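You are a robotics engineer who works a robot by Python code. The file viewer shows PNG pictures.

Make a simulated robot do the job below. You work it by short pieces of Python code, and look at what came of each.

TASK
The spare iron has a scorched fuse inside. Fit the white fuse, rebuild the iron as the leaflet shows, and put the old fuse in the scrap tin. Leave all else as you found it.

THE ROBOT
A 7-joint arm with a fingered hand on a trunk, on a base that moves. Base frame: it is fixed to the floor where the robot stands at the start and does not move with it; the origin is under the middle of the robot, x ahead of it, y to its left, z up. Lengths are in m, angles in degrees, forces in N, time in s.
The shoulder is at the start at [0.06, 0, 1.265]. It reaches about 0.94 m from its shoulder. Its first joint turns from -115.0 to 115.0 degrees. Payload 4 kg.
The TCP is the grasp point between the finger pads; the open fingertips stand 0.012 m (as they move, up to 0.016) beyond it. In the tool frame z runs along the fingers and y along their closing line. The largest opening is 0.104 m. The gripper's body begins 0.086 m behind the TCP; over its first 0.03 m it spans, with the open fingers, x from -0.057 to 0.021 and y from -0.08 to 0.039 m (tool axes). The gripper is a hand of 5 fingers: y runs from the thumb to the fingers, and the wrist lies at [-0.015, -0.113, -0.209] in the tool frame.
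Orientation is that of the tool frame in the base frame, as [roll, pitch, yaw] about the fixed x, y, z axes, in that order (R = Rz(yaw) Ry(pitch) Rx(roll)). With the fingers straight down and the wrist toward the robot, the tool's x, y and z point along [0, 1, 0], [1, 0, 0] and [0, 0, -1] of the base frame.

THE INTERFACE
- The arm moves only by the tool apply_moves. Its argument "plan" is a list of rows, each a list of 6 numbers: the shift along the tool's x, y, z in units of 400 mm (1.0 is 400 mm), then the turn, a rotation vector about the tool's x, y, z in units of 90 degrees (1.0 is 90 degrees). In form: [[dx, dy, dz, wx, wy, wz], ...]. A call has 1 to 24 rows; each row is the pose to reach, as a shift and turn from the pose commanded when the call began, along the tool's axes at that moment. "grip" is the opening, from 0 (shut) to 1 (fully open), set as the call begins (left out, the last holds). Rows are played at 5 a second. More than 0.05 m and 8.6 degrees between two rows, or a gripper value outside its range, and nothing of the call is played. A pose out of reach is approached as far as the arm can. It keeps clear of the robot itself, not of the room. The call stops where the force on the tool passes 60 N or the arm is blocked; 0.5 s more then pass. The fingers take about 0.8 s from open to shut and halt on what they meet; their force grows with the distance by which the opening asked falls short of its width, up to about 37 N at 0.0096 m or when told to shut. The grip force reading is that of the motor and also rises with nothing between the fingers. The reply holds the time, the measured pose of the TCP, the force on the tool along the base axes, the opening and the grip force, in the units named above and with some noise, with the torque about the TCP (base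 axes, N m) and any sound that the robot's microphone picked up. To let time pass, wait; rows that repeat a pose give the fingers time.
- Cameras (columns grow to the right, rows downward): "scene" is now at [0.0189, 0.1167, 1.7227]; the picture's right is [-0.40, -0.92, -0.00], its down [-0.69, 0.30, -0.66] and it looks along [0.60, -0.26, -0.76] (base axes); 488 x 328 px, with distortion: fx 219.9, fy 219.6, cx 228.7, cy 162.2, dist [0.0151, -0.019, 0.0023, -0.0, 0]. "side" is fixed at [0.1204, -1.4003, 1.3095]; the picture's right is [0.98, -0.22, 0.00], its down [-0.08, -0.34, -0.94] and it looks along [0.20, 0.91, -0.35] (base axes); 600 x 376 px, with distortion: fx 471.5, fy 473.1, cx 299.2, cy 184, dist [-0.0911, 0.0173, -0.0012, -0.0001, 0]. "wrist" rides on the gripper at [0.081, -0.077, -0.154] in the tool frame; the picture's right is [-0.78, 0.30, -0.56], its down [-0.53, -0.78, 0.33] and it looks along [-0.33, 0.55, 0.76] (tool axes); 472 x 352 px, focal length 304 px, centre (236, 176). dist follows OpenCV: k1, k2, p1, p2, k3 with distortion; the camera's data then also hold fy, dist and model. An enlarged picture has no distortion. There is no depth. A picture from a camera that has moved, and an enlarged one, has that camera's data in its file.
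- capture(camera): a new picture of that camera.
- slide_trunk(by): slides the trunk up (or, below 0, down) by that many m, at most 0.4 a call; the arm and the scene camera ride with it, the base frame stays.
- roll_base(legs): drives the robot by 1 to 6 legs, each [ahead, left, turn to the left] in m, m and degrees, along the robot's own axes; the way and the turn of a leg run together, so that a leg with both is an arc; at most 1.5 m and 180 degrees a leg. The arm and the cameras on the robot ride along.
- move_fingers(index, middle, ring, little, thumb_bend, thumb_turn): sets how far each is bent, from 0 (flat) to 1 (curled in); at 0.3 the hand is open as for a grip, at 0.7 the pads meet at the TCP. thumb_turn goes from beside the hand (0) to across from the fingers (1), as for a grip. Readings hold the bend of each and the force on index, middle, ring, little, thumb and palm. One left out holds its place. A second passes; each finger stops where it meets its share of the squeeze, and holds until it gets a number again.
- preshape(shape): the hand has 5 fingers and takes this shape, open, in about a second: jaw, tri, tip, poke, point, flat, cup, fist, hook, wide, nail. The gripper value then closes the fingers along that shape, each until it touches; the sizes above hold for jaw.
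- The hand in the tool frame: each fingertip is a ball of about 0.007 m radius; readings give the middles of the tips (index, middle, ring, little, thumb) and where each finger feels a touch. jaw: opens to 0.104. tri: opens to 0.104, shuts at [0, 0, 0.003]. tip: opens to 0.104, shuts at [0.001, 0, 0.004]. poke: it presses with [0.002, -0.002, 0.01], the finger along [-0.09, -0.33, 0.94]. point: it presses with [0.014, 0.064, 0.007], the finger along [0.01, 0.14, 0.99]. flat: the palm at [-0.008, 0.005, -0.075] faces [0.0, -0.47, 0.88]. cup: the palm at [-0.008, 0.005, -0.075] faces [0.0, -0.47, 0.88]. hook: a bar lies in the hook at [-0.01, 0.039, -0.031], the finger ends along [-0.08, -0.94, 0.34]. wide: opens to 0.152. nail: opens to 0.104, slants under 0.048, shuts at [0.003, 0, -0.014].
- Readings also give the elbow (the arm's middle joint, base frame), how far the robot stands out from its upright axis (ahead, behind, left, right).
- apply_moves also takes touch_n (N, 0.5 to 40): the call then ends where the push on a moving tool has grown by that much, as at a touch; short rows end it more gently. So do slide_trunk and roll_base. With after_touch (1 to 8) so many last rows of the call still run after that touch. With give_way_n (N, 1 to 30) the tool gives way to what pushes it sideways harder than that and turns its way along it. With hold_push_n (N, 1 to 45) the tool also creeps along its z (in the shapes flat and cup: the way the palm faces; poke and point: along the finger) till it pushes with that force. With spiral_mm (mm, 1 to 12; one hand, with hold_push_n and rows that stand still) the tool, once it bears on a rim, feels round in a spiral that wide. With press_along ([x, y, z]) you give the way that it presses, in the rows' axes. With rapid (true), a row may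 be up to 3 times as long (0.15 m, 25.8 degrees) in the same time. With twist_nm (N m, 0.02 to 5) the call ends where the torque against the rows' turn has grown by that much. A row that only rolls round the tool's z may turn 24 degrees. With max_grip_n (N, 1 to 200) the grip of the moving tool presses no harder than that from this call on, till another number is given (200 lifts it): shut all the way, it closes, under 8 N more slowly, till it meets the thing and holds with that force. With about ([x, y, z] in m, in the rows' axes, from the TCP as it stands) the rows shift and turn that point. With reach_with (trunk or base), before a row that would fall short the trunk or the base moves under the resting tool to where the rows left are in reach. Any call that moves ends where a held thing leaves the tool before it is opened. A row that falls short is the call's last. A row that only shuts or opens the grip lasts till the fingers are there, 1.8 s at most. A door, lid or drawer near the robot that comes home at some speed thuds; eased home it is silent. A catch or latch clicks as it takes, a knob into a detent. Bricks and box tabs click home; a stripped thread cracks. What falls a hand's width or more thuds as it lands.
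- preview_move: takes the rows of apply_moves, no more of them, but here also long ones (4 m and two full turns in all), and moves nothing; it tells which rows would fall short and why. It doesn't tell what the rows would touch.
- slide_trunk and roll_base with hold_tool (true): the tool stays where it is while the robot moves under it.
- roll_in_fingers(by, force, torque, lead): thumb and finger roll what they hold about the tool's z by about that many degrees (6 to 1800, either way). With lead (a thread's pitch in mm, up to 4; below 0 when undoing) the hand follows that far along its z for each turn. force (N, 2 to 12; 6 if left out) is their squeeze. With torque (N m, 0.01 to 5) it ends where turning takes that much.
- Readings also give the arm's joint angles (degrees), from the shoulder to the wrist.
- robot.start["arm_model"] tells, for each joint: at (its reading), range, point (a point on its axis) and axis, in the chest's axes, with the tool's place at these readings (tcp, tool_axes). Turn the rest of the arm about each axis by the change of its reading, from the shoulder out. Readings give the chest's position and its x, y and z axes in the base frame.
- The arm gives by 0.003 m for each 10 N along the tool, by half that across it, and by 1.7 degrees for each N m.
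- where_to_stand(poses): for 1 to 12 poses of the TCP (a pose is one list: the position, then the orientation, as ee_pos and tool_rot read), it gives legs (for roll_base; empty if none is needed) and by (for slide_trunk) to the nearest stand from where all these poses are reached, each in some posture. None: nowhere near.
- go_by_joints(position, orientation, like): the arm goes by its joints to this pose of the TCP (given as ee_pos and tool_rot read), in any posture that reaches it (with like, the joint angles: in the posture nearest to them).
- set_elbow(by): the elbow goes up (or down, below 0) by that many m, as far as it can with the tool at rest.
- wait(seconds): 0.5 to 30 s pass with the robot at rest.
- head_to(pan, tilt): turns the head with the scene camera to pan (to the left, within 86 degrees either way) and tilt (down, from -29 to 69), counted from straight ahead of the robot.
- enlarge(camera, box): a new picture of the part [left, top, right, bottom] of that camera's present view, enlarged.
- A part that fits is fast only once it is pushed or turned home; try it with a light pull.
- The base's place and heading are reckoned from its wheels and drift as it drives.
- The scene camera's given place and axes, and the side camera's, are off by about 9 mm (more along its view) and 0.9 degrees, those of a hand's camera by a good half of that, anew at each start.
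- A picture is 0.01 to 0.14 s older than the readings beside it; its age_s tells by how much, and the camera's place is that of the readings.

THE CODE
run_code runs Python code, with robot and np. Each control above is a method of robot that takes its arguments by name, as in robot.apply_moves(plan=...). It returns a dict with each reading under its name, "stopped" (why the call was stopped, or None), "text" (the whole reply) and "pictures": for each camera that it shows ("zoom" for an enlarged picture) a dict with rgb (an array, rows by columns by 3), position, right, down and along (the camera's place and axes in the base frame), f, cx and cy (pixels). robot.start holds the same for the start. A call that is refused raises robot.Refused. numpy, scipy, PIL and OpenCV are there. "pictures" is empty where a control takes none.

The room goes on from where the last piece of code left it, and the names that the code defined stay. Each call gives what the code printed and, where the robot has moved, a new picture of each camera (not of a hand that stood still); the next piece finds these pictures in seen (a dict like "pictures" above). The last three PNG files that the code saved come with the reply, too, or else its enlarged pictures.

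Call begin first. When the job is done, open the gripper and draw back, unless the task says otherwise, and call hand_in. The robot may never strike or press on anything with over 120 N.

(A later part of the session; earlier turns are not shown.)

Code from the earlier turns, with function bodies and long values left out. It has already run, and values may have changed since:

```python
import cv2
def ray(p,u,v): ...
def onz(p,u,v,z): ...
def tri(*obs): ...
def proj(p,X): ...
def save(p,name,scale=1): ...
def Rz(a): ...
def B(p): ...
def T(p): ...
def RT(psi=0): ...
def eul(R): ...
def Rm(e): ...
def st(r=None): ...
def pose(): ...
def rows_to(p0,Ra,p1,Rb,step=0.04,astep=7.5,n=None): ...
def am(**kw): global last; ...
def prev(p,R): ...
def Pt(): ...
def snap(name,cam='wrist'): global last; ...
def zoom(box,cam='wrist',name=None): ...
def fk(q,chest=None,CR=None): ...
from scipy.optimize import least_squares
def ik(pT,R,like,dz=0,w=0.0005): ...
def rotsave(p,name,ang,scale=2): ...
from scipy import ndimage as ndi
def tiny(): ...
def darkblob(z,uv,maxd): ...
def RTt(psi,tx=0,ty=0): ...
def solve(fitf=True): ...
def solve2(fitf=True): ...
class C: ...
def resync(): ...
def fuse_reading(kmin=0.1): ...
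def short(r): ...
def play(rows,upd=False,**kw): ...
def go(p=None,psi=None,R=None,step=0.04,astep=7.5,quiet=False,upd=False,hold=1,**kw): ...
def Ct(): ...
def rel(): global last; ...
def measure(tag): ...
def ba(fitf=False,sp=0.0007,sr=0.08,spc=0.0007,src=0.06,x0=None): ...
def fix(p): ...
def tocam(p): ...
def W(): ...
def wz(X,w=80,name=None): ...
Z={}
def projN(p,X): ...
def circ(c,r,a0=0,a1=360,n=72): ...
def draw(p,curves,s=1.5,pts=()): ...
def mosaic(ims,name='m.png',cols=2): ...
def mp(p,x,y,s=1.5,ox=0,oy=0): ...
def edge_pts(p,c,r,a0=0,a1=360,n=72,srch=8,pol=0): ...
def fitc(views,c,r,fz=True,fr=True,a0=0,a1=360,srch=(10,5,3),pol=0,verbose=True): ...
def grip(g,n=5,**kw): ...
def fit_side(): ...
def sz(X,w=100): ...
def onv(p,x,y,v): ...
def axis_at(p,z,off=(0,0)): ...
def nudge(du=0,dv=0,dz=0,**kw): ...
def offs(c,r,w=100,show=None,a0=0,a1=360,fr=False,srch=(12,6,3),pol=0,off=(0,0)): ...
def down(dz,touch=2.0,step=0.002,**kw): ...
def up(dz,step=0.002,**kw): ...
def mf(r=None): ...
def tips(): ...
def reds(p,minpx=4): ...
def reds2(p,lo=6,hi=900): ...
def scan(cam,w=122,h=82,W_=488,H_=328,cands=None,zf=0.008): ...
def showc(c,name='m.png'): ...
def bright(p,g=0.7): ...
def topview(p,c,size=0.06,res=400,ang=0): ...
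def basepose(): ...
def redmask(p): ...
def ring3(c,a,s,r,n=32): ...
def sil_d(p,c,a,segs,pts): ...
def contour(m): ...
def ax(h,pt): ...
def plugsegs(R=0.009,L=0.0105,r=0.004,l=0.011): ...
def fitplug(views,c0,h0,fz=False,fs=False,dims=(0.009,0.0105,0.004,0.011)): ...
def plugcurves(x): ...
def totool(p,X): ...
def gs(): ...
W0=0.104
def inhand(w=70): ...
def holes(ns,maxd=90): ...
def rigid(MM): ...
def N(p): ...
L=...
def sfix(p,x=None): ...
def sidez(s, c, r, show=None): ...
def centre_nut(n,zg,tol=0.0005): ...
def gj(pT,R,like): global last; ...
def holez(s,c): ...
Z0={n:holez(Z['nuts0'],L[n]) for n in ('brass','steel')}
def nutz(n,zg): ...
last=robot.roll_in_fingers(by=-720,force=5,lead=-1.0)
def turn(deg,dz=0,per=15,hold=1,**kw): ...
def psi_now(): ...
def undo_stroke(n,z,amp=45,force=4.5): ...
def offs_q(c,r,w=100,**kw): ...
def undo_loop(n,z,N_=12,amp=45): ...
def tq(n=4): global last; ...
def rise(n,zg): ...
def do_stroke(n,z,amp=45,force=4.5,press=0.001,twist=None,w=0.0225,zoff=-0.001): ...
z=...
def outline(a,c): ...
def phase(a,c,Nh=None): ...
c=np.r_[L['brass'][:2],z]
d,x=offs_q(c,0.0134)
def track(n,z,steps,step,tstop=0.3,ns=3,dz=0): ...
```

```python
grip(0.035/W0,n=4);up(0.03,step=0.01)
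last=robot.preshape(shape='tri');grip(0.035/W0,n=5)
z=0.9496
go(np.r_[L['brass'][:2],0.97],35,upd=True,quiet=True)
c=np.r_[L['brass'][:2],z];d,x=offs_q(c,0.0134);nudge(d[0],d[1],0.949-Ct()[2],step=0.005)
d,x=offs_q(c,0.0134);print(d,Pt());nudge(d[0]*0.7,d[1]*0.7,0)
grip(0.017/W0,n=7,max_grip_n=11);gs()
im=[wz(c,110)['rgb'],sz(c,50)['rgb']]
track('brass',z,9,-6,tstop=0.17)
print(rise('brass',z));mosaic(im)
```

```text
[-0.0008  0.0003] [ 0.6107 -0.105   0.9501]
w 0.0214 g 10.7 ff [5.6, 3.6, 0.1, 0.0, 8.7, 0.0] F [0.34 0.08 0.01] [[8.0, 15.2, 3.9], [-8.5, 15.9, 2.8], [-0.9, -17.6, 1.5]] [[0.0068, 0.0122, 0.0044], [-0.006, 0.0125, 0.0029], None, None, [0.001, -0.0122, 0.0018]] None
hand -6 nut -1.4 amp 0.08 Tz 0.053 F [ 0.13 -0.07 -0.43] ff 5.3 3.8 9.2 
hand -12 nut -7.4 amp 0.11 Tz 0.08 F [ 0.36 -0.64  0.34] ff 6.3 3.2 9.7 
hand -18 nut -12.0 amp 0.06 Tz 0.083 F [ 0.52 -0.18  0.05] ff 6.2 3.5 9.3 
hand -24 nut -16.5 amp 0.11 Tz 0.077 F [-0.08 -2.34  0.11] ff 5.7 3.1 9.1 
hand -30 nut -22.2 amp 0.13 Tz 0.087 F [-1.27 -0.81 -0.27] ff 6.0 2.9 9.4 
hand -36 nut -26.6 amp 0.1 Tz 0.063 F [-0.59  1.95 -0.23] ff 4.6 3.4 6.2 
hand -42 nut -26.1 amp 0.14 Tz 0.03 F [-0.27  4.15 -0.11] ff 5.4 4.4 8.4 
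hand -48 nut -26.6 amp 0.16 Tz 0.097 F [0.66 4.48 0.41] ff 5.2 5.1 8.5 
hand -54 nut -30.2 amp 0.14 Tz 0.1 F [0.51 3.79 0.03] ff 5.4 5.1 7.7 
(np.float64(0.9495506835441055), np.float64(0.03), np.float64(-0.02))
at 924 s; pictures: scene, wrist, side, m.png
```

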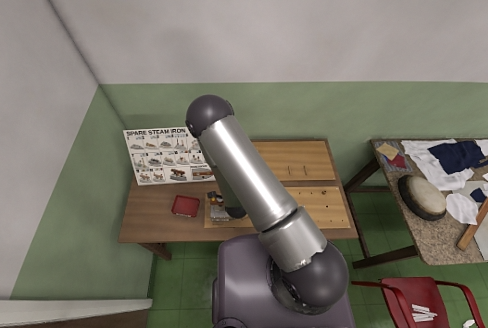

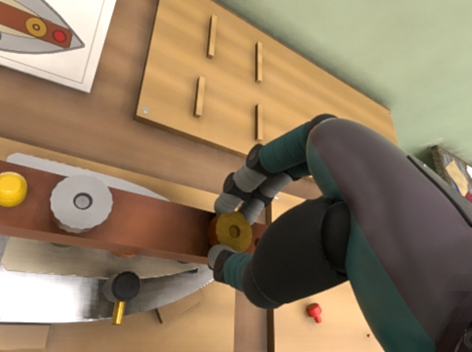

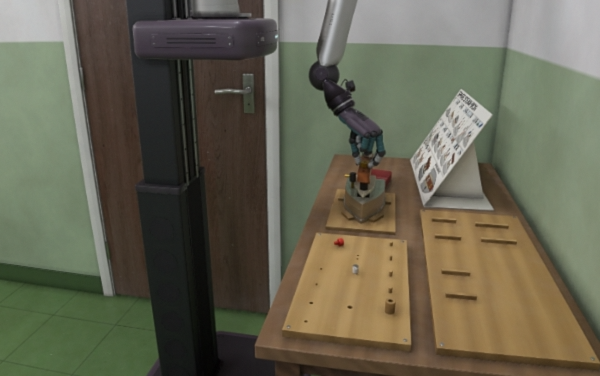

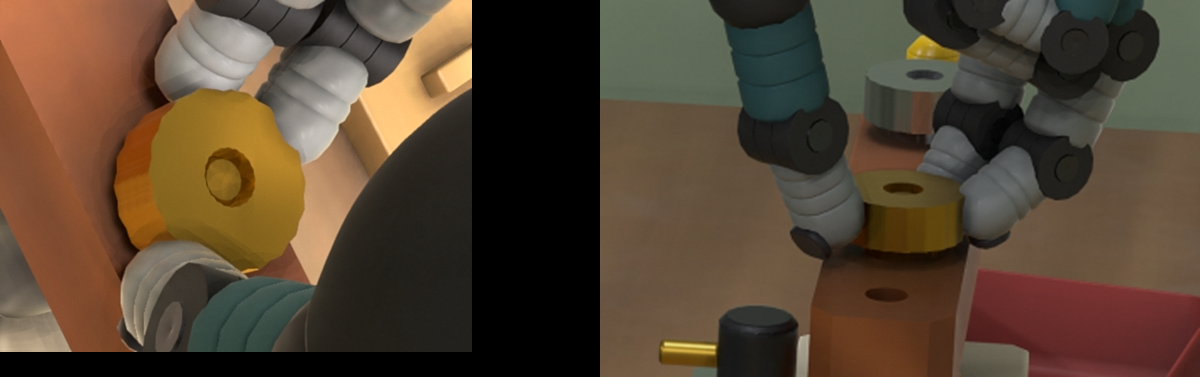

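```python
grip(0.035/W0,n=4);go(None,0,upd=True,quiet=True)
d,x=offs_q(c,0.0134);print(d,Pt());nudge(d[0]*0.7,d[1]*0.7,0.9475-(Ct()[2]+Pt()[2])/2)
grip(0.016/W0,n=7,max_grip_n=13);gs()
for k in range(8):
    r=up(0.001,step=0.001);print(mf(),rise('brass',z),last['finger forces'],last.get('heard'))
    if last.get('heard') or mf()[2]<-9 or r['stopped']: break
mosaic([wz(c,110)['rgb'],sz(c,50)['rgb']])
```

```text
[ 0.001  -0.0008] [ 0.6088 -0.1032  0.9496]
w 0.0206 g 13.0 ff [5.1, 3.9, 0.0, 0.1, 10.9, 0.1] F [-1.29 -0.35  0.19] [[9.4, 15.3, 3.4], [-8.4, 14.3, 3.1], [0.0, -17.6, 1.7]] [[0.0075, 0.0107, 0.004], [-0.0076, 0.0113, 0.003], None, None, [0.0003, -0.0138, 0.0019]] None
[-1.63 -0.93 -0.1 ] (np.float64(0.949570376861516), np.float64(0.05), np.float64(0.04)) [5.1, 4.0, 0.1, 0.0, 10.9, 0.0] None
[-1.56 -1.05 -2.8 ] (np.float64(0.9495767050997694), np.float64(0.05), np.float64(0.05)) [4.7, 3.8, 0.0, 0.0, 10.7, 0.0] None
[-1.27 -2.27 -3.24] (np.float64(0.9495821275700163), np.float64(0.06), np.float64(0.04)) [5.6, 4.5, 0.0, 0.0, 10.5, 0.1] None
[-1.85 -0.86 -6.26] (np.float64(0.9495847856781774), np.float64(0.06), np.float64(0.06)) [5.3, 4.1, 0.0, 0.0, 10.4, 0.1] None
[-1.03 -1.67 -8.94] (np.float64(0.9495880553736709), np.float64(0.06), np.float64(0.05)) [5.5, 3.8, 0.1, 0.0, 9.8, 0.0] None
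[ -0.67  -2.54 -10.23] (np.float64(0.9495959650039288), np.float64(0.07), np.float64(0.04)) [5.4, 4.2, 0.1, 0.1, 9.7, 0.0] None
at 935 s; pictures: scene, wrist, side, m.png
```

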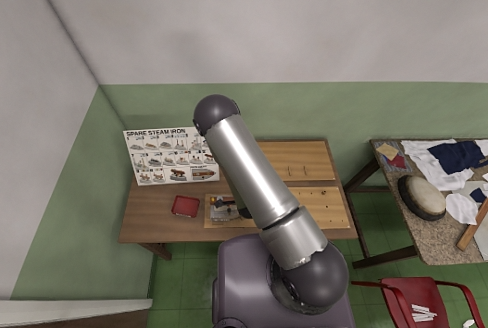

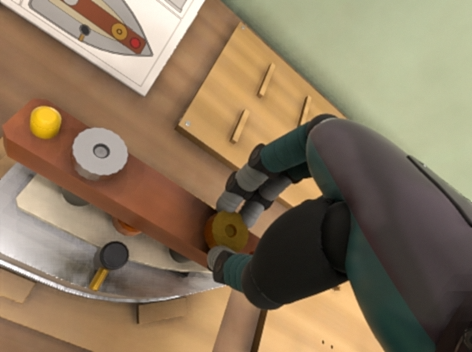

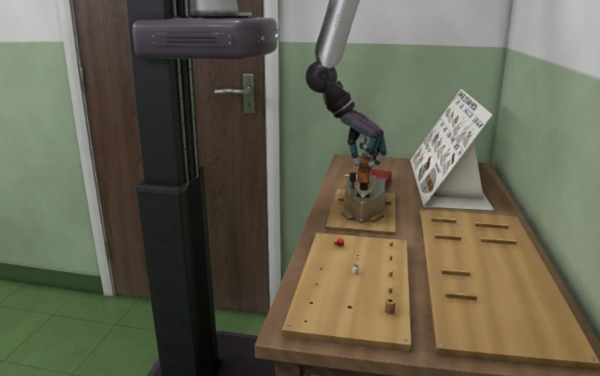

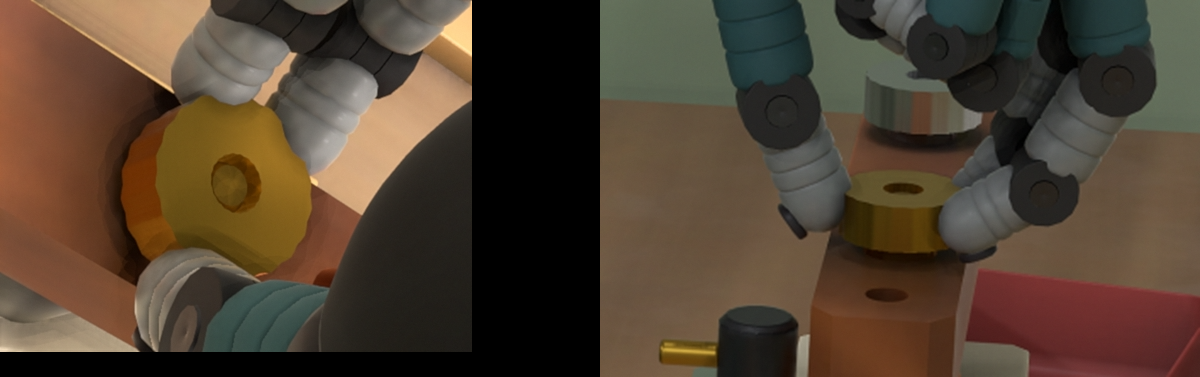

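```python
nudge(0,0,-0.0055,step=0.001);grip(0.035/W0,n=4);go(None,35,upd=True,quiet=True)
d,x=offs_q(c,0.0134);print(d,Pt());nudge(d[0]*0.7,d[1]*0.7,0.9482-(Ct()[2]+Pt()[2])/2)
grip(0.014/W0,n=7,max_grip_n=17);gs()
track('brass',z,11,-6,tstop=0.16,ns=4)
print(rise('brass',z));mosaic([wz(c,110)['rgb'],sz(c,50)['rgb']])
```

```text
[0.0014 0.0001] [ 0.6086 -0.1056  0.9482]
w 0.021 g 11.5 ff [4.0, 5.1, 0.1, 0.0, 10.5, 0.0] F [-0.93 -0.32  0.08] [[9.2, 15.0, 2.5], [-9.5, 16.2, 2.4], [1.2, -18.0, 1.8]] [[0.0062, 0.0106, 0.0029], [-0.0076, 0.0109, 0.0027], None, None, [-0.0014, -0.0126, 0.0032]] None
hand -6 nut 0.3 amp 0.1 Tz 0.038 F [-3.33  1.28  0.37] ff 6.3 7.7 14.1 
hand -12 nut -4.2 amp 0.11 Tz 0.105 F [-3.39  1.51  0.07] ff 7.1 7.7 14.2 
hand -18 nut -12.7 amp 0.12 Tz 0.128 F [-3.27  1.19 -0.14] ff 5.4 6.4 13.0 
hand -24 nut -16.4 amp 0.11 Tz 0.12 F [-1.4   2.65  0.12] ff 6.3 8.2 13.8 
hand -30 nut -20.3 amp 0.14 Tz 0.158 F [-3.11  1.45  0.09] ff 5.9 7.4 13.6 
hand -36 nut -25.8 amp 0.13 Tz 0.158 F [-3.79  1.75  1.04] ff 5.9 7.3 14.4 
hand -42 nut -31.7 amp 0.14 Tz 0.148 F [-3.53  2.31  1.14] ff 5.5 7.9 15.1 
hand -48 nut -34.8 amp 0.13 Tz 0.152 F [-2.53  2.16  0.  ] ff 6.0 8.0 14.9 
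hand -54 nut -40.2 amp 0.15 Tz 0.182 F [-1.26  2.58  0.02] ff 6.3 8.4 14.2 
(np.float64(0.9494872313799906), np.float64(-0.04), np.float64(0.18))
at 963 s; pictures: scene, wrist, side, m.png
```

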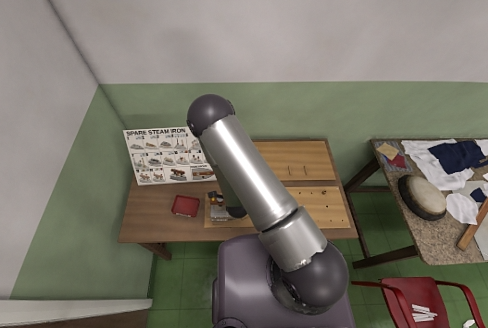

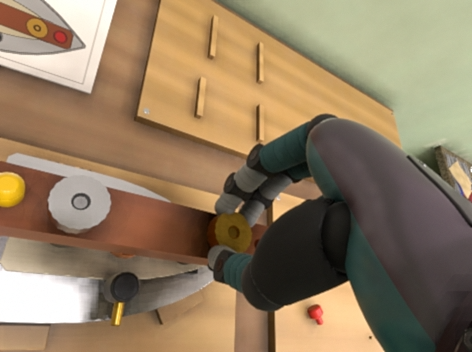

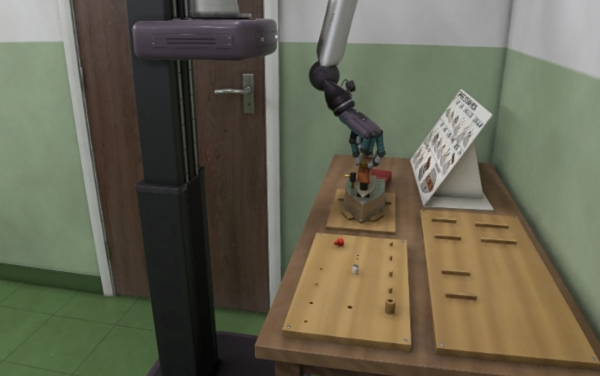

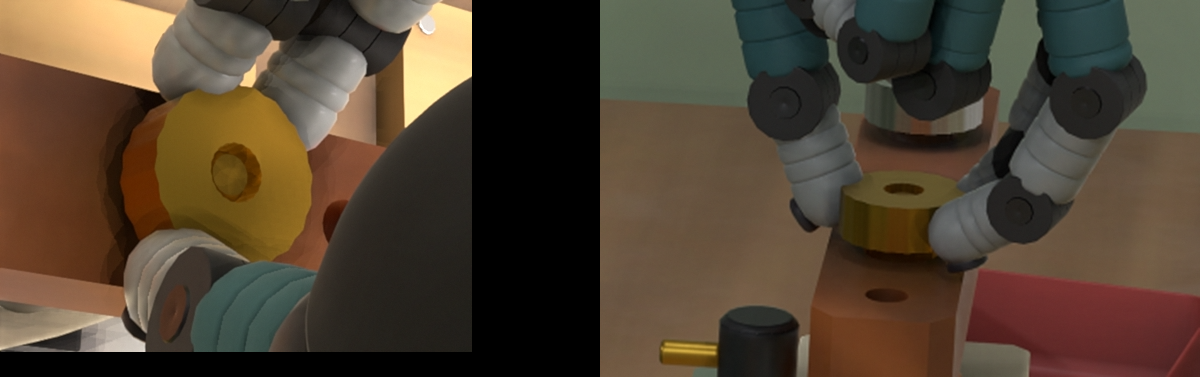

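```python
track('brass',z,9,6,tstop=0.3,ns=3)
print(rise('brass',z))
grip(0.035/W0,n=4)
def undo_plain(n,z,amp=40,force=10,w=0.018,zoff=-0.0015,per=8):
    go(None,-amp,quiet=True,upd=True)
    d,x=offs_q(np.r_[L[n][:2],z],0.0134);dz=(z+zoff)-Ct()[2]
    nudge(d[0]*0.7,d[1]*0.7,dz)
    grip(w/W0,n=6,max_grip_n=force)
    r=turn(2*amp,dz=2*amp/360*0.001,hold=3);f0=mf();h=last.get('heard');t_=tq(3)
    zn,ri,du=rise(n,z);print('F',f0,'Tz',t_[2],'rise',ri,'du',du,h,r['stopped'])
    grip(0.035/W0,n=4);return zn
for k in range(4): z=undo_plain('brass',z)
def discview(n,z):
    go(np.r_[L[n][:2],z+0.02],0,upd=True,quiet=True,step=0.01)
    a=wz(np.r_[L[n][:2],z],60);x=fitc([a],np.r_[L[n][:2],z],0.0134,fz=False,fr=False,srch=(25,10,4),verbose=False);return topview(a,x[:3],0.015,300)
up(0.02,step=0.007)
a,x=Z['disc_brass'];mosaic([topview(a,x[:3],0.015,300),discview('brass',z)])
```

```text
hand 6 nut 0.1 amp 0.13 Tz 0.123 F [-1.69  1.31  0.18] ff 6.5 7.8 14.2 
hand 12 nut 0.5 amp 0.12 Tz -0.01 F [-2.91  2.76  1.28] ff 5.6 7.4 16.7 
hand 18 nut 3.8 amp 0.14 Tz -0.143 F [-3.68  4.02  0.19] ff 4.1 7.4 17.5 
hand 24 nut 12.5 amp 0.13 Tz -0.13 F [-4.54  5.94  1.01] ff 4.6 7.9 18.4 
hand 30 nut 20.7 amp 0.12 Tz -0.107 F [-3.69  6.1  -0.02] ff 4.2 8.5 17.1 
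hand 36 nut 27.7 amp 0.12 Tz -0.1 F [-3.94  5.24 -0.18] ff 4.3 8.9 16.5 
hand 42 nut 33.7 amp 0.12 Tz -0.103 F [-3.97  4.71  1.37] ff 4.8 9.5 17.0 
hand 48 nut 40.2 amp 0.14 Tz -0.077 F [-4.69  3.14  0.18] ff 4.5 8.8 16.2 
hand 54 nut 44.8 amp 0.15 Tz -0.06 F [-4.59  2.49  1.45] ff 5.1 8.8 16.0 
(np.float64(0.9495558511454869), np.float64(0.03), np.float64(0.2))
F [-0.9   2.31  0.47] Tz -0.037 rise 0.2 du 0.18 None None
F [-2.38  1.84  0.71] Tz -0.013 rise 0.42 du 0.21 None None
F [ 0.03  2.43 -0.04] Tz -0.023 rise 0.7 du 0.15 None None
F [ 2.81  1.13 -0.4 ] Tz -0.013 rise 0.97 du 0.09 None None
at 1031 s; pictures: scene, wrist, side, m.png
```

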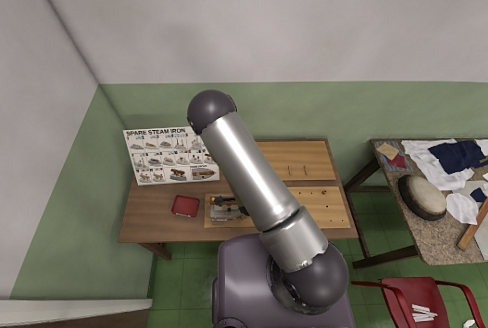

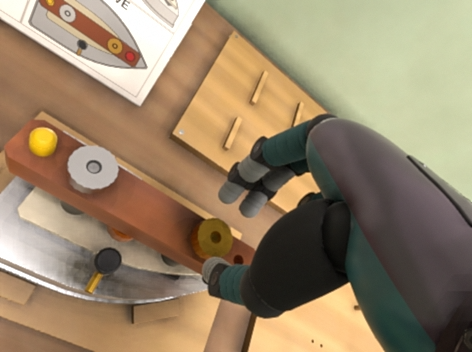

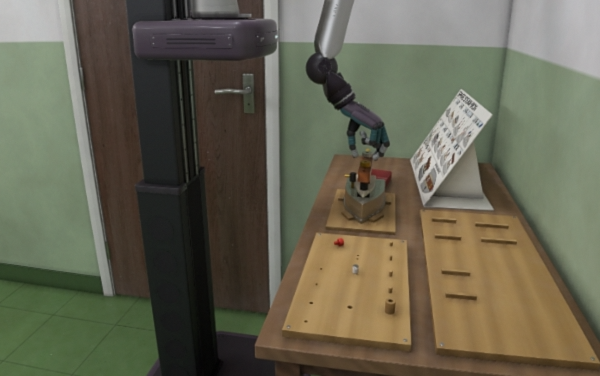

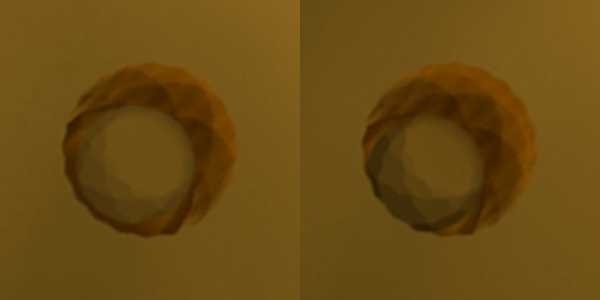

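```python
def undo_stroke(n,z,amp=45,force=5,w=0.021,pull=0.002):
    go(None,-amp,quiet=True,upd=True)
    d,x=offs_q(np.r_[L[n][:2],z],0.0134);dz=(z-0.002)-Ct()[2]
    nudge(d[0]*0.7,d[1]*0.7,dz)
    grip(w/W0,n=6,max_grip_n=force);ff=last['finger forces']
    r=turn(2*amp,dz=2*amp/360*0.001,hold=3,upd=True);f0=mf();h=last.get('heard')
    if r['stopped']: st();return None
    r=up(pull,step=0.001);f1=mf()
    zn,ri,du=rise(n,z+0.0008)
    print('ff',ff[0],ff[1],ff[4],'F',f0,'pull',f1[2],'rise',ri,du,h or '',last.get('heard') or '')
    return zn,f1[2]-f0[2]
def undo_loop(n,z,N_=12,amp=45):
    for k in range(N_):
        o=undo_stroke(n,z,amp)
        if o is None: return z,'stopped'
        if o[0]-z>2*amp/360*0.001+0.0004: return o[0],'free?'
        z=o[0]
        nudge(0,0,-0.002);grip(0.034/W0,n=4)
    return z,'more'
c=np.r_[L['brass'][:2],z];d,x=offs_q(c,0.0134);nudge(d[0],d[1],z-0.002-Ct()[2],step=0.005)
z,why=undo_loop('brass',z,14);print(z,why,last['joint angles'])
mosaic([wz(L['brass'],100)['rgb'],sz(L['brass'],50)['rgb']])
```

```text
ff 1.5 0.7 1.5 F [1.4  0.58 0.72] pull -1.3 rise 1.13 0.14  
ff 1.8 0.5 1.8 F [0.23 0.9  0.52] pull -0.67 rise 1.24 0.14  
ff 0.2 0.5 1.7 F [-0.55  1.01  0.2 ] pull -0.96 rise 1.48 0.17  
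ff 0.1 0.1 2.3 F [-2.32  0.52 -0.53] pull -0.73 rise 1.68 0.2  
ff 0.7 0.1 2.7 F [-1.17  1.47  0.23] pull -1.11 rise 1.85 0.17  
ff 0.1 0.1 2.1 F [-2.53  1.15 -0.34] pull -1.15 rise 2.13 0.18  
ff 0.8 0.9 3.9 F [-0.54  0.63  0.91] pull -0.65 rise 2.38 0.14  
t 1128.2 stop: stopped in row 7: the held thing left the tool; the commanded pose is now the measured one | P [ 0.6092 -0.1028  0.9515] rv [-0.3  0.1 -8.1] F [-0.7  0.3 -1.2] Tq [-0.    0.03 -0.01] w 0.022 g 0.1 ff [0.0, 0.4, 0.0, 0.0, 0.8, 0.0]  [('touch', [None, None, None, None, [-0.0012, -0.012, 0.0033]]), ('stopped in row 7', 'the held thing left the tool; the commanded pose is now the measured one')]
0.9519063564312473 stopped [-42.5, 75.6, -12.9, 123.8, 21.1, -46.0, 31.5]
at 1128 s; pictures: scene, wrist, side, m.png
```

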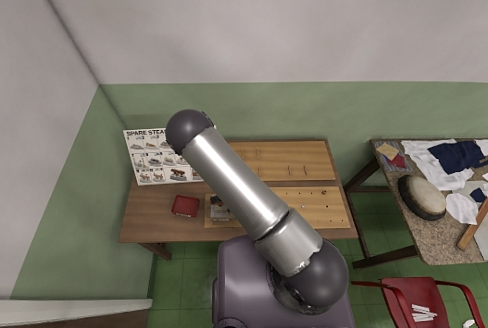

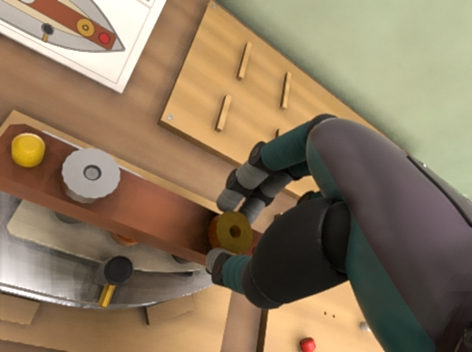

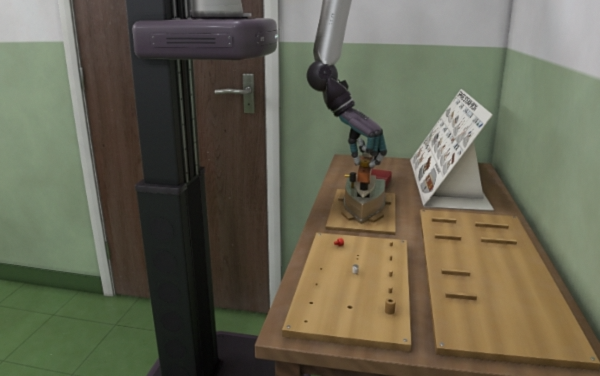

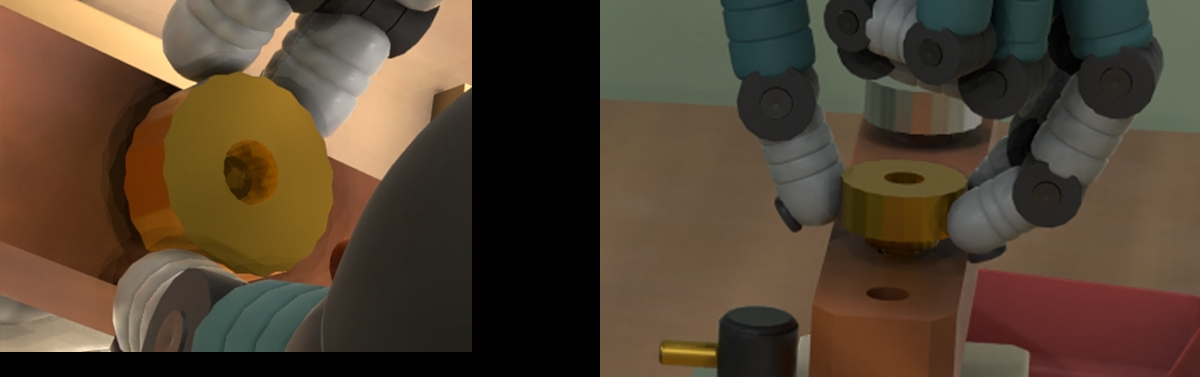

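```python
undo_stroke.__defaults__=(45,5,0.0175,0.002)
grip(0.034/W0,n=4);z=rise('brass',z)[0]
z,why=undo_loop('brass',z,14);print(z,why,last['joint angles'])
mosaic([wz(L['brass'],100)['rgb'],sz(L['brass'],50)['rgb']])
```

```text
ff 1.3 3.3 3.9 F [-0.46 -0.5   1.43] pull -1.85 rise 2.74 0.18  
ff 1.7 1.1 4.5 F [ 2.09 -0.83 -0.31] pull -2.24 rise 3.05 0.14  
ff 2.6 1.5 4.7 F [-0.01  0.29 -0.06] pull -2.43 rise 3.35 0.17  
ff 2.6 1.8 3.6 F [-0.43  2.07  1.81] pull -1.88 rise 3.64 0.19  
ff 3.0 1.6 3.9 F [1.63 2.26 0.01] pull -1.99 rise 3.96 0.15  
ff 1.7 0.8 3.9 F [-0.67  1.15  1.63] pull -1.73 rise 4.24 0.19  
ff 1.6 1.7 4.7 F [-0.69 -0.14  1.47] pull -2.8 rise 4.54 0.18  
ff 1.5 1.8 2.9 F [ 0.44  1.07 -0.07] pull -2.61 rise 4.85 0.17  
ff 2.4 2.3 3.6 F [0.68 0.59 0.17] pull -0.39 rise 6.94 -0.45  
0.9564596960764227 free? [-38.9, 84.1, -30.4, 120.2, -31.5, -69.5, 24.6]
at 1236 s; pictures: scene, wrist, side, m.png
```

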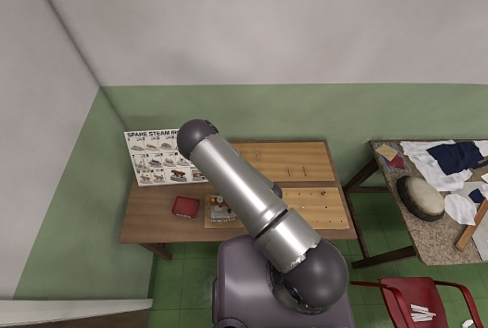

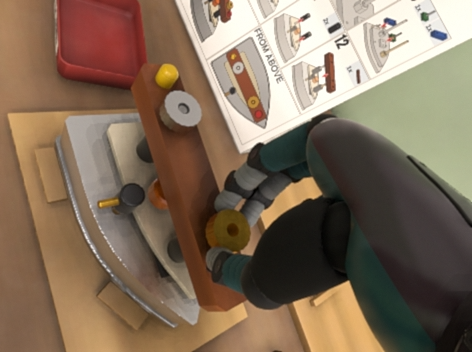

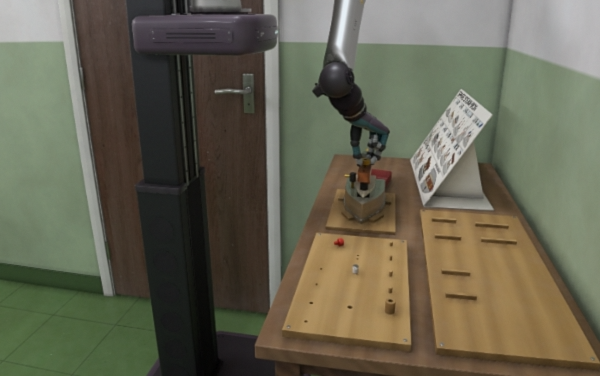

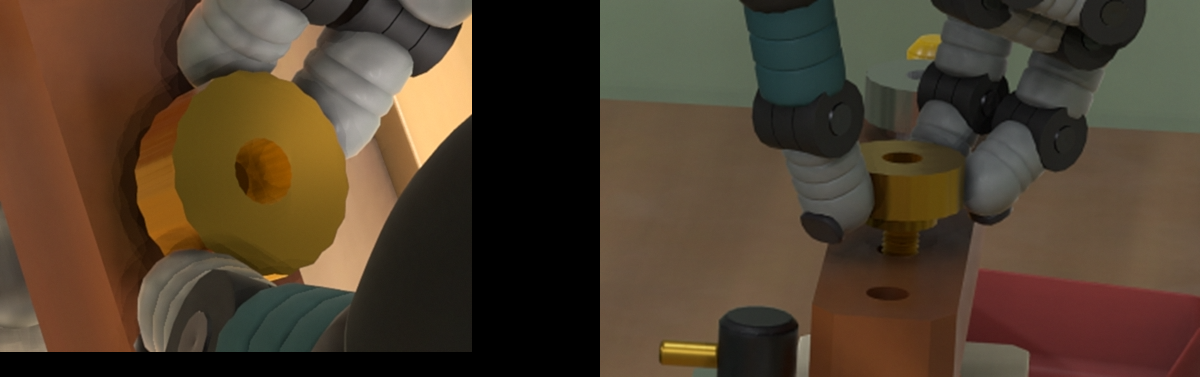

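```python
up(0.008,step=0.001);gs();up(0.014,step=0.003)
def cn(c,nrm,r,a0=0,a1=360,n=90):
    e1=np.array([1.,0,0])-nrm*nrm[0];e1/=np.linalg.norm(e1);e2=np.cross(nrm,e1);t=np.radians(np.linspace(a0,a1,n))
    return c+r*(np.outer(np.cos(t),e1)+np.outer(np.sin(t),e2))
def edges3(p,P3,srch):
    im=cv2.GaussianBlur(p['rgb'].astype(np.float32),(0,0),1.0);uv=projN(p,P3);ut=np.gradient(uv,axis=0);nn=np.c_[ut[:,1],-ut[:,0]];nn/=np.linalg.norm(nn,axis=1)[:,None]
    s=np.arange(-srch,srch+0.01,0.25);out=[]
    for k in range(len(uv)):
        q=uv[k]+s[:,None]*nn[k]
        if q.min()<1 or q[:,0].max()>im.shape[1]-2 or q[:,1].max()>im.shape[0]-2: continue
        v=np.stack([ndi.map_coordinates(im[...,ch],[q[:,1],q[:,0]],order=1) for ch in range(3)],1);g=np.linalg.norm(v[4:]-v[:-4],axis=1);j=g.argmax()
        if j in (0,len(g)-1) or g[j]<3: continue
        out.append(q[j+2])
    return np.array(out).reshape(-1,2)
def nrm_of(t): v=np.array([t[0],t[1],1.]);return v/np.linalg.norm(v)
def fit5(p,c,rings,srch=(16,8,4,3),zs=0.002,ts=0.1,t0=(0,0)):
    """rings: (dz along axis, radius, a0, a1)"""
    x=np.r_[c,t0].astype(float)
    for sr in srch:
        n_=nrm_of(x[3:]);E=[edges3(p,cn(x[:3]+n_*dz,n_,r,a0,a1),sr) for dz,r,a0,a1 in rings]
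        def res(y):
            n_=nrm_of(y[3:]);o=[]
            for (dz,r,_,_),uv in zip(rings,E):
                d=np.outer((uv[:,0]-p['cx'])/p['f'],p['right'])+np.outer((uv[:,1]-p['cy'])/p['f'],p['down'])+p['along'];cc=y[:3]+n_*dz
                X=p['position']+d*(((cc-p['position'])@n_)/(d@n_))[:,None];o+=list((np.linalg.norm(X-cc,axis=1)-r)*1000)
            return np.r_[o,(y[2]-c[2])/zs*0.15,(y[3:]-t0)/ts*0.15]
        s=least_squares(res,x,loss='cauchy',f_scale=0.15,x_scale=[1e-3]*3+[0.05]*2);x=s.x
    n_=nrm_of(x[3:]);return x[:3],n_,float(np.median(np.abs(s.fun))),[cn(x[:3]+n_*dz,n_,r,a0,a1,50) for dz,r,a0,a1 in rings]
NUT=[(0,0.0134,0,360),(0,0.00435,0,360)]
def held(rings,zt,show=None,w=90,**kw):
    p=W();c=p['tcp']+p['R']@[0,0.0005,zt];a=wz(c,w);c=a['tcp']+a['R']@[0,0.0005,zt]
    c,n_,e,cur=fit5(a,c,rings,**kw);ct=totool(a,c);nt=a['R'].T@n_
    print('held: top in tool',(ct*1000).round(1),'tilt(u,v) deg',np.degrees(n_[:2]).round(1),'res',round(e,2))
    if show is not None: show.append(draw(a,cur,1))
    return ct,nt
go(None,0,upd=True,quiet=True,astep=5);sh=[]
hn=held(NUT,-0.002,sh);gs();sh.append(sz(L['brass']+[0,0,0.012],50)['rgb']);mosaic(sh)
```

```text
w 0.0207 g 5.3 ff [2.3, 2.4, 0.1, 0.0, 4.2, 0.0] F [-0.07  0.   -0.36] [[9.3, 15.5, 3.6], [-9.3, 15.3, 3.2], [1.1, -17.9, 3.6]] [[0.0058, 0.0122, 0.0038], [-0.0049, 0.0121, 0.0031], None, None, [-0.0001, -0.0121, 0.0035]] None
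held: top in tool [-0.1  0.6 -1.2] tilt(u,v) deg [-0.8  1. ] res 0.06
w 0.0203 g 5.0 ff [2.8, 2.6, 0.0, 0.0, 4.3, 0.0] F None [[9.3, 15.5, 3.6], [-9.3, 15.3, 3.2], [0.4, -17.3, 2.3]] [[0.0046, 0.0122, 0.0037], [-0.005, 0.0119, 0.0038], None, None, [0.0002, -0.0132, 0.0033]] None
at 1243 s; pictures: scene, wrist, side, m.png
```

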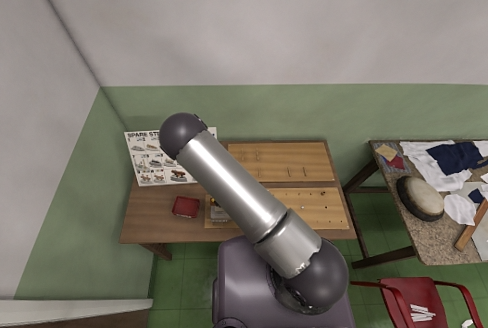

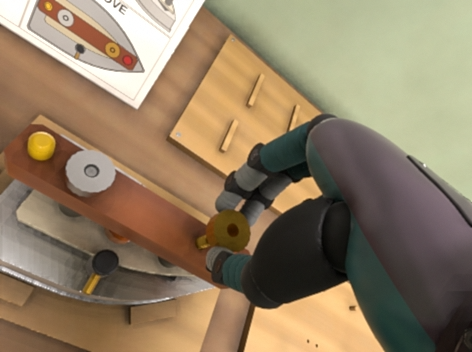

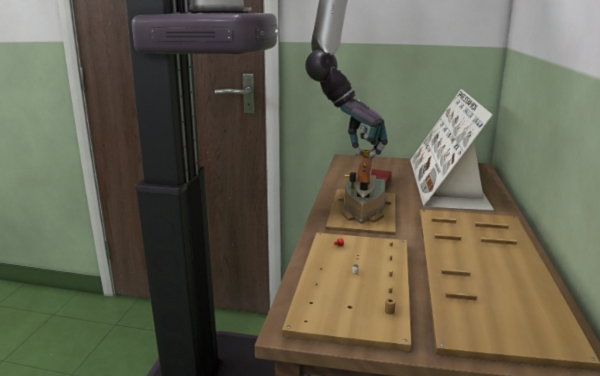

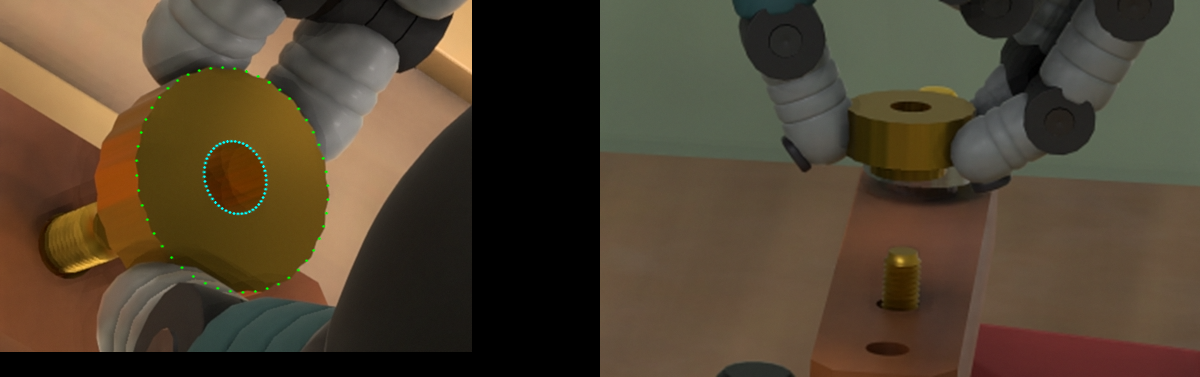

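```python
def travel(p,psi=0,zs=None,step=0.03):
    c=Ct();zs=max(c[2],p[2]) if zs is None else zs
    if c[2]<zs-0.001: go((c[0],c[1],zs),quiet=True,step=0.02)
    if np.linalg.norm(Ct()[:2]-np.array(p[:2]))>0.12:
        m=(Ct()+np.array([p[0],p[1],zs]))/2;go(m,(psi_now()+psi)/2,upd=True,quiet=True,step=step,astep=6)
    go((p[0],p[1],zs),psi,upd=True,quiet=True,step=step,astep=6)
    if zs>p[2]+0.02: go((p[0],p[1],p[2]+0.015),psi,upd=True,quiet=True,step=0.025)
    if zs>p[2]: go(p,psi,upd=True,quiet=True,step=0.01)
def release(w,lift=0.03):
    play([[0]*6]*3,max_grip_n=1.5)
    grip(w/W0,n=5);up(lift,step=0.005)
travel((L['pin1'][0]-0.0006,L['pin1'][1],0.845),0,zs=1.0);st();print(last['joint angles'])
a=wz(L['pin1'],110);s=sz(L['pin1']+[0,0,0.01],50)
mosaic([draw(a,[circ(L['pin1'],0.002)],1,pts=[axis_at(a,0.8137,(0,0.0006))]),draw(s,[circ(L['pin1'],0.002)],1)])
```

```text
t 1250.5 stop: None | P [ 0.5443 -0.4145  0.8449] rv [ 0.2 -0.1 -0. ] F [ 0.3 -0.2 -1. ] Tq [ 0.01 -0.03 -0.03] w 0.0215 g 5.2 ff [2.5, 3.1, 0.0, 0.1, 4.1, 0.1]  [('touch', [[0.0047, 0.012, 0.0042], [-0.0062, 0.012, 0.0027], None, None, [-0.0014, -0.0125, 0.0031]])]
[5.7, 110.9, -37.8, 101.8, -22.5, -78.5, 34.1]
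at 1250 s; pictures: scene, wrist, side, m.png
```

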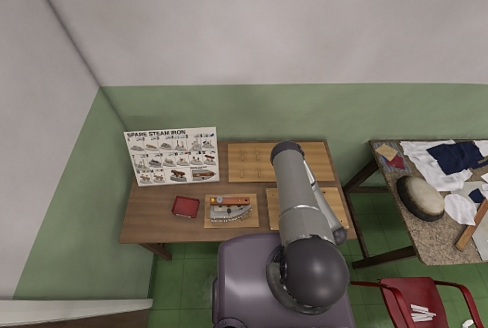

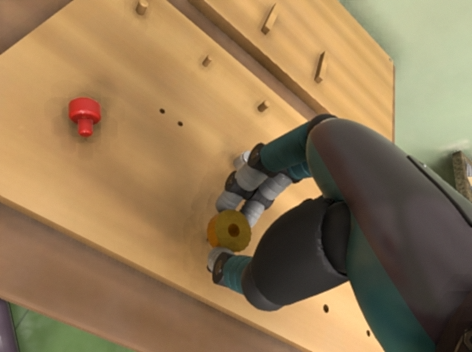

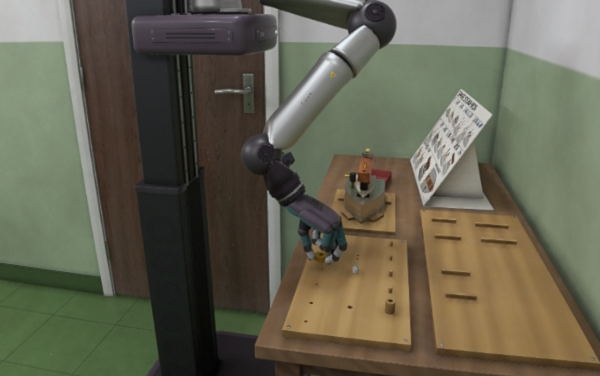

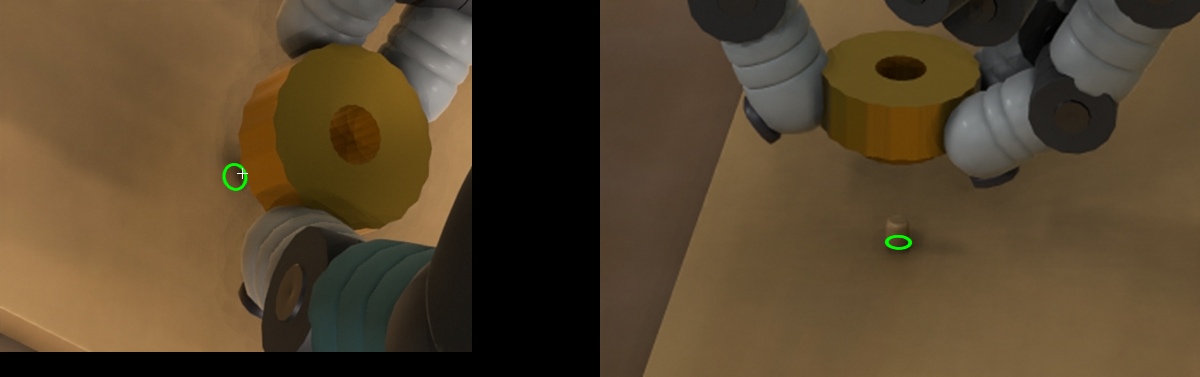

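```python
nudge(-0.0008,0.001,-0.011,step=0.004)
down(0.011,touch=1.5,step=0.001)
if Pt()[2]<0.8278: release(0.035,0.035)
PK={}
c=np.r_[L['pin1'][:2],0.8272];sh=[];d,x=offs(c,0.0134,show=sh);PK['brass']=x[:3];sh.append(sz(c,50)['rgb']);mosaic(sh)
```

```text
t 1253.2 stop: stopped in row 6: the force on the tool changed by as much as was asked; the commanded pose now lies on the row's line, as far along as the tool got | P [ 0.5427 -0.4121  0.8294] rv [ 0.2 -0.1 -0. ] F [-0.2 -0.2 -0.7] Tq [-0.04  0.02  0.  ] w 0.02 g 5.2 ff [2.7, 3.4, 0.1, 0.1, 4.4, 0.1]  [('touch', [[0.0048, 0.0133, 0.0032], [-0.0058, 0.0121, 0.0034], None, None, [-0.0001, -0.0122, 0.003]]), ('stopped in row 6', "the force on the tool changed by as much as was asked; the commanded pose now lies on the row's line, as far along as the tool got")]
target [ 0.5453 -0.4132  0.8272  0.0134] offset mm [ 2.49 -1.64] tcp z 0.83
at 1253 s; pictures: scene, wrist, side, m.png
```

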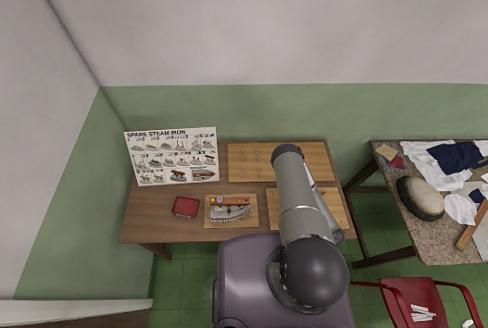

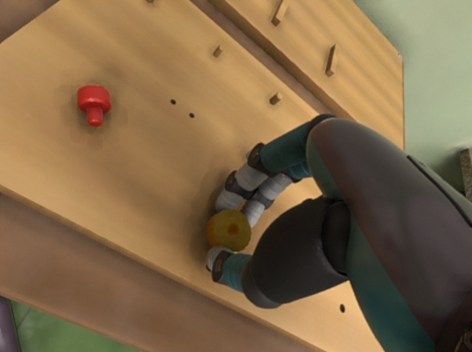

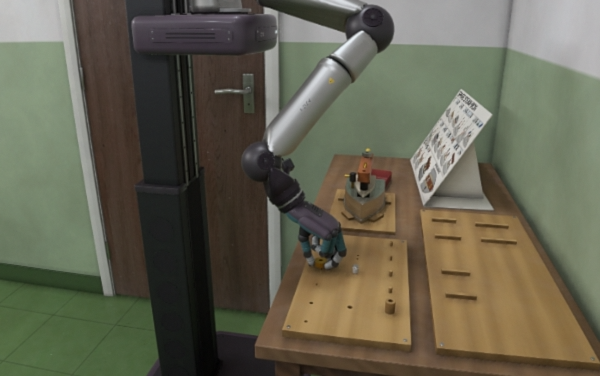

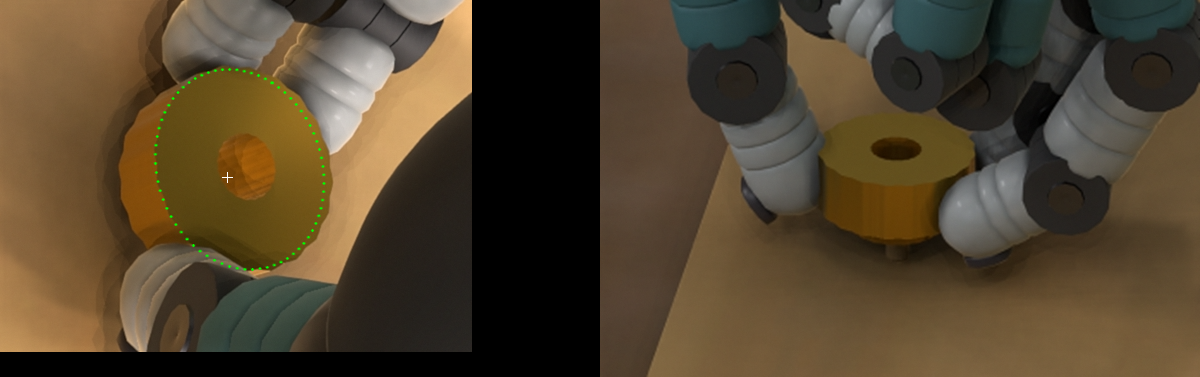

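```python
down(0.005,touch=2,step=0.001);last=robot.wait(seconds=0.5);print(mf())
ims=[sz(c,50)['rgb']]
if Pt()[2]<0.8278:
    release(0.035,0.03)
    d,x=offs(c,0.0134,show=ims);PK['brass']=x[:3];ims.append(sz(c,50)['rgb'])
mosaic(ims,cols=3)
```

```text
t 1254.3 stop: stopped in row 3: the force on the tool changed by as much as was asked; the commanded pose now lies on the row's line, as far along as the tool got | P [ 0.5425 -0.4121  0.8294] rv [ 0.2 -0.1 -0. ] F [ 0.9 -0.3  0.3] Tq [ 0.01  0.   -0.03] w 0.02 g 4.8 ff [2.7, 3.3, 0.1, 0.1, 4.4, 0.0]  [('touch', [[0.0054, 0.0135, 0.0042], [-0.0057, 0.0119, 0.0025], None, None, [0.0002, -0.0118, 0.0029]]), ('stopped in row 3', "the force on the tool changed by as much as was asked; the commanded pose now lies on the row's line, as far along as the tool got")]
[ 0.46 -0.    0.09]
at 1255 s; pictures: scene, wrist, side, m.png
```

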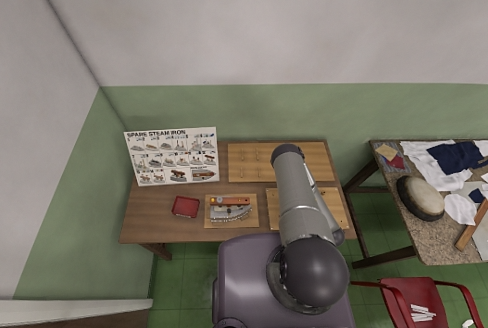

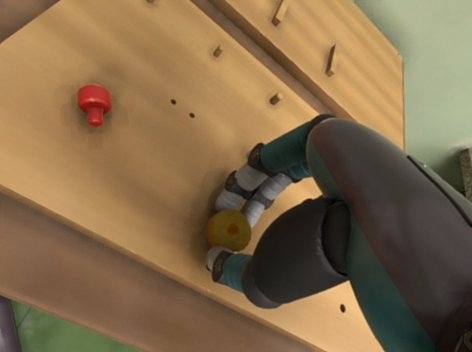

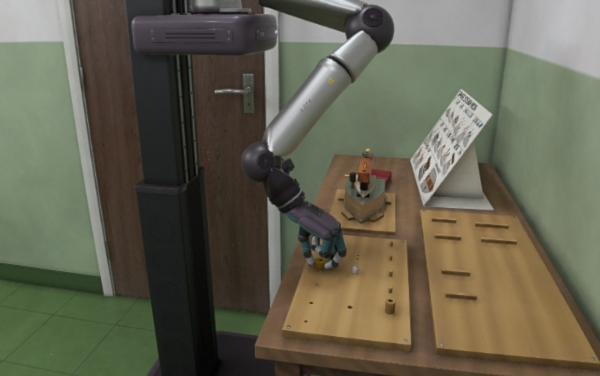

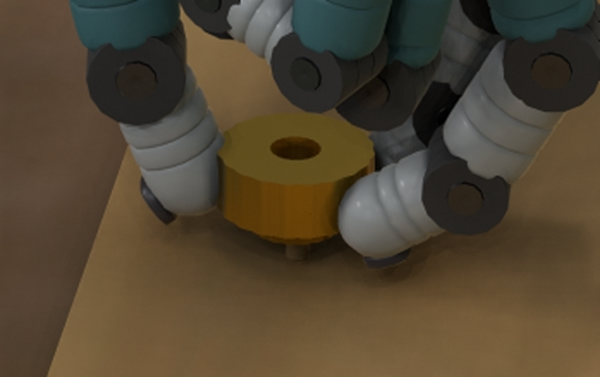

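```python
s=sz(c,50);print('nut top if v=-0.4122',onv(s,295,148,-0.4122),'if z=0.8306',onz(s,295,148,0.8306));print('pin base front',onz(s,296,260,0.8137), 'proj pin',projN(s,L['pin1']))
hn=held(NUT,-0.002)
up(0.03,step=0.005)
a=wz(L['pin1'],60);s=sz(L['pin1'],25)
mosaic([draw(a,[circ(L['pin1'],0.002),circ(L['pin1']+[0,0,0.005],0.002)],1),draw(s,[circ(L['pin1'],0.002),circ(L['pin1']+[0,0,0.005],0.002)],1)])
```

```text
nut top if v=-0.4122 [ 0.5427 -0.4122  0.8339] if z=0.8306 [ 0.5419 -0.4065  0.8306]
pin base front [ 0.5436 -0.4147  0.8137] proj pin [298.0048 253.5976]
held: top in tool [ 0.1  0.7 -1.8] tilt(u,v) deg [-0.8  2.2] res 0.06
at 1257 s; pictures: scene, wrist, side, m.png
```

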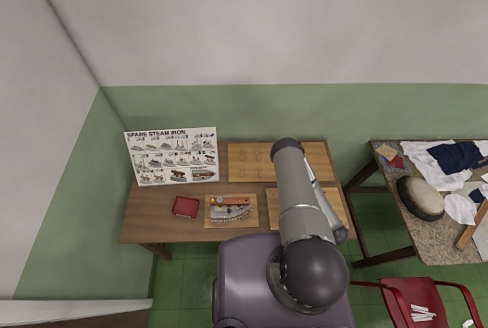

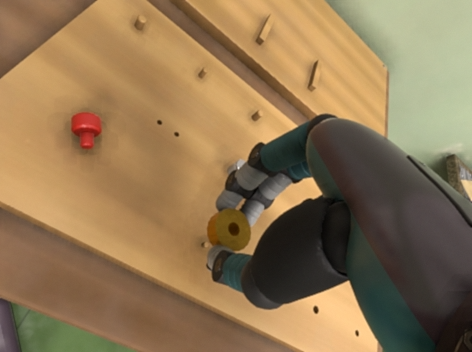

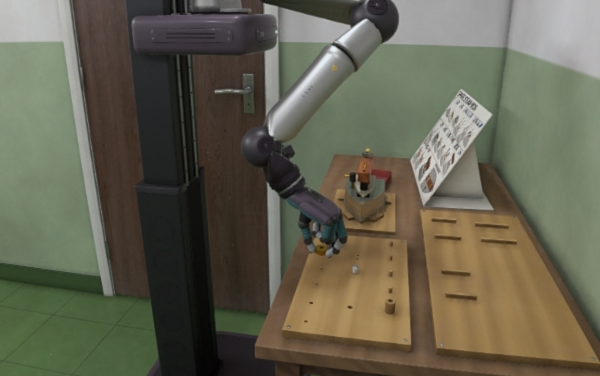

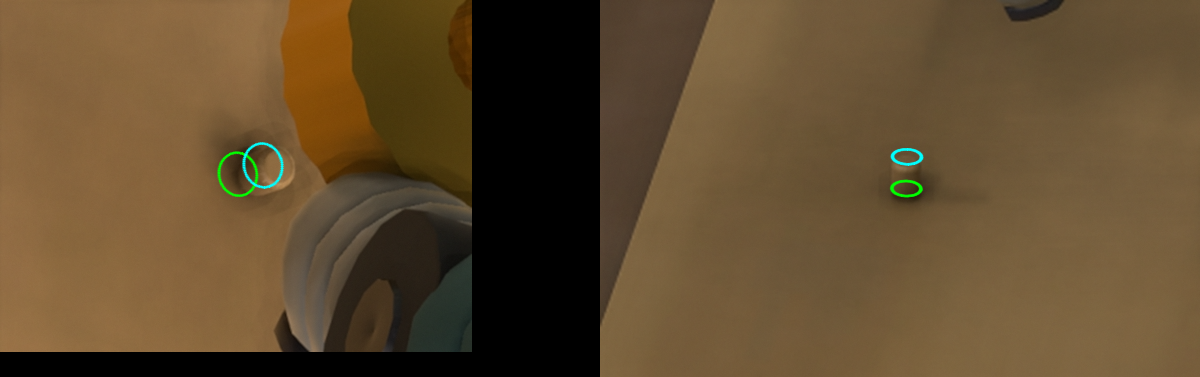

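```python
pt=onz(a,271.5,169.5,0.8190);print(pt)
def bottom(p,h,length): 
    ct,nt=h;return p['tcp']+p['R']@(ct-nt*length)
b_=bottom(a,hn,0.0135);print(b_,pt-b_)
L['pin1'][:2]=pt[:2]
nudge(*(pt-b_)[:2],-0.026,step=0.005)
down(0.011,touch=2,step=0.001);last=robot.wait(seconds=0.5);print(mf())
s=sz(c,50);ims=[s['rgb']];zt=holez(s,np.r_[L['pin1'][:2],Pt()[2]+0.002]);print(zt)
if zt[2]<0.8295:
    release(0.035,0.03)
    d,x=offs(c,0.0134,show=ims);PK['brass']=x[:3];ims.append(sz(c,50)['rgb'])
mosaic(ims,cols=3)
```

```text
[ 0.5436 -0.4134  0.819 ]
[ 0.5441 -0.4099  0.8479] [-0.0005 -0.0035 -0.0289]
t 1260.9 stop: stopped in row 10: the force on the tool changed by as much as was asked; the commanded pose now lies on the row's line, as far along as the tool got | P [ 0.5409 -0.4143  0.826 ] rv [ 0.1 -0.1 -0. ] F [ 0.2 -1.5  0.1] Tq [-0.01 -0.   -0.02] w 0.0193 g 4.8 ff [3.4, 2.7, 0.0, 0.0, 4.3, 0.1]  [('touch', [[0.0061, 0.0141, 0.0057], [-0.0048, 0.013, 0.0044], None, None, [-0.0012, -0.0122, 0.003]]), ('stopped in row 10', "the force on the tool changed by as much as was asked; the commanded pose now lies on the row's line, as far along as the tool got")]
[-0.65 -0.58  0.37]
[ 0.542  -0.4134  0.8282]
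target [ 0.5429 -0.4137  0.8272  0.0134] offset mm [0.6  0.48] tcp z 0.8289
at 1266 s; pictures: scene, wrist, side, m.png
```

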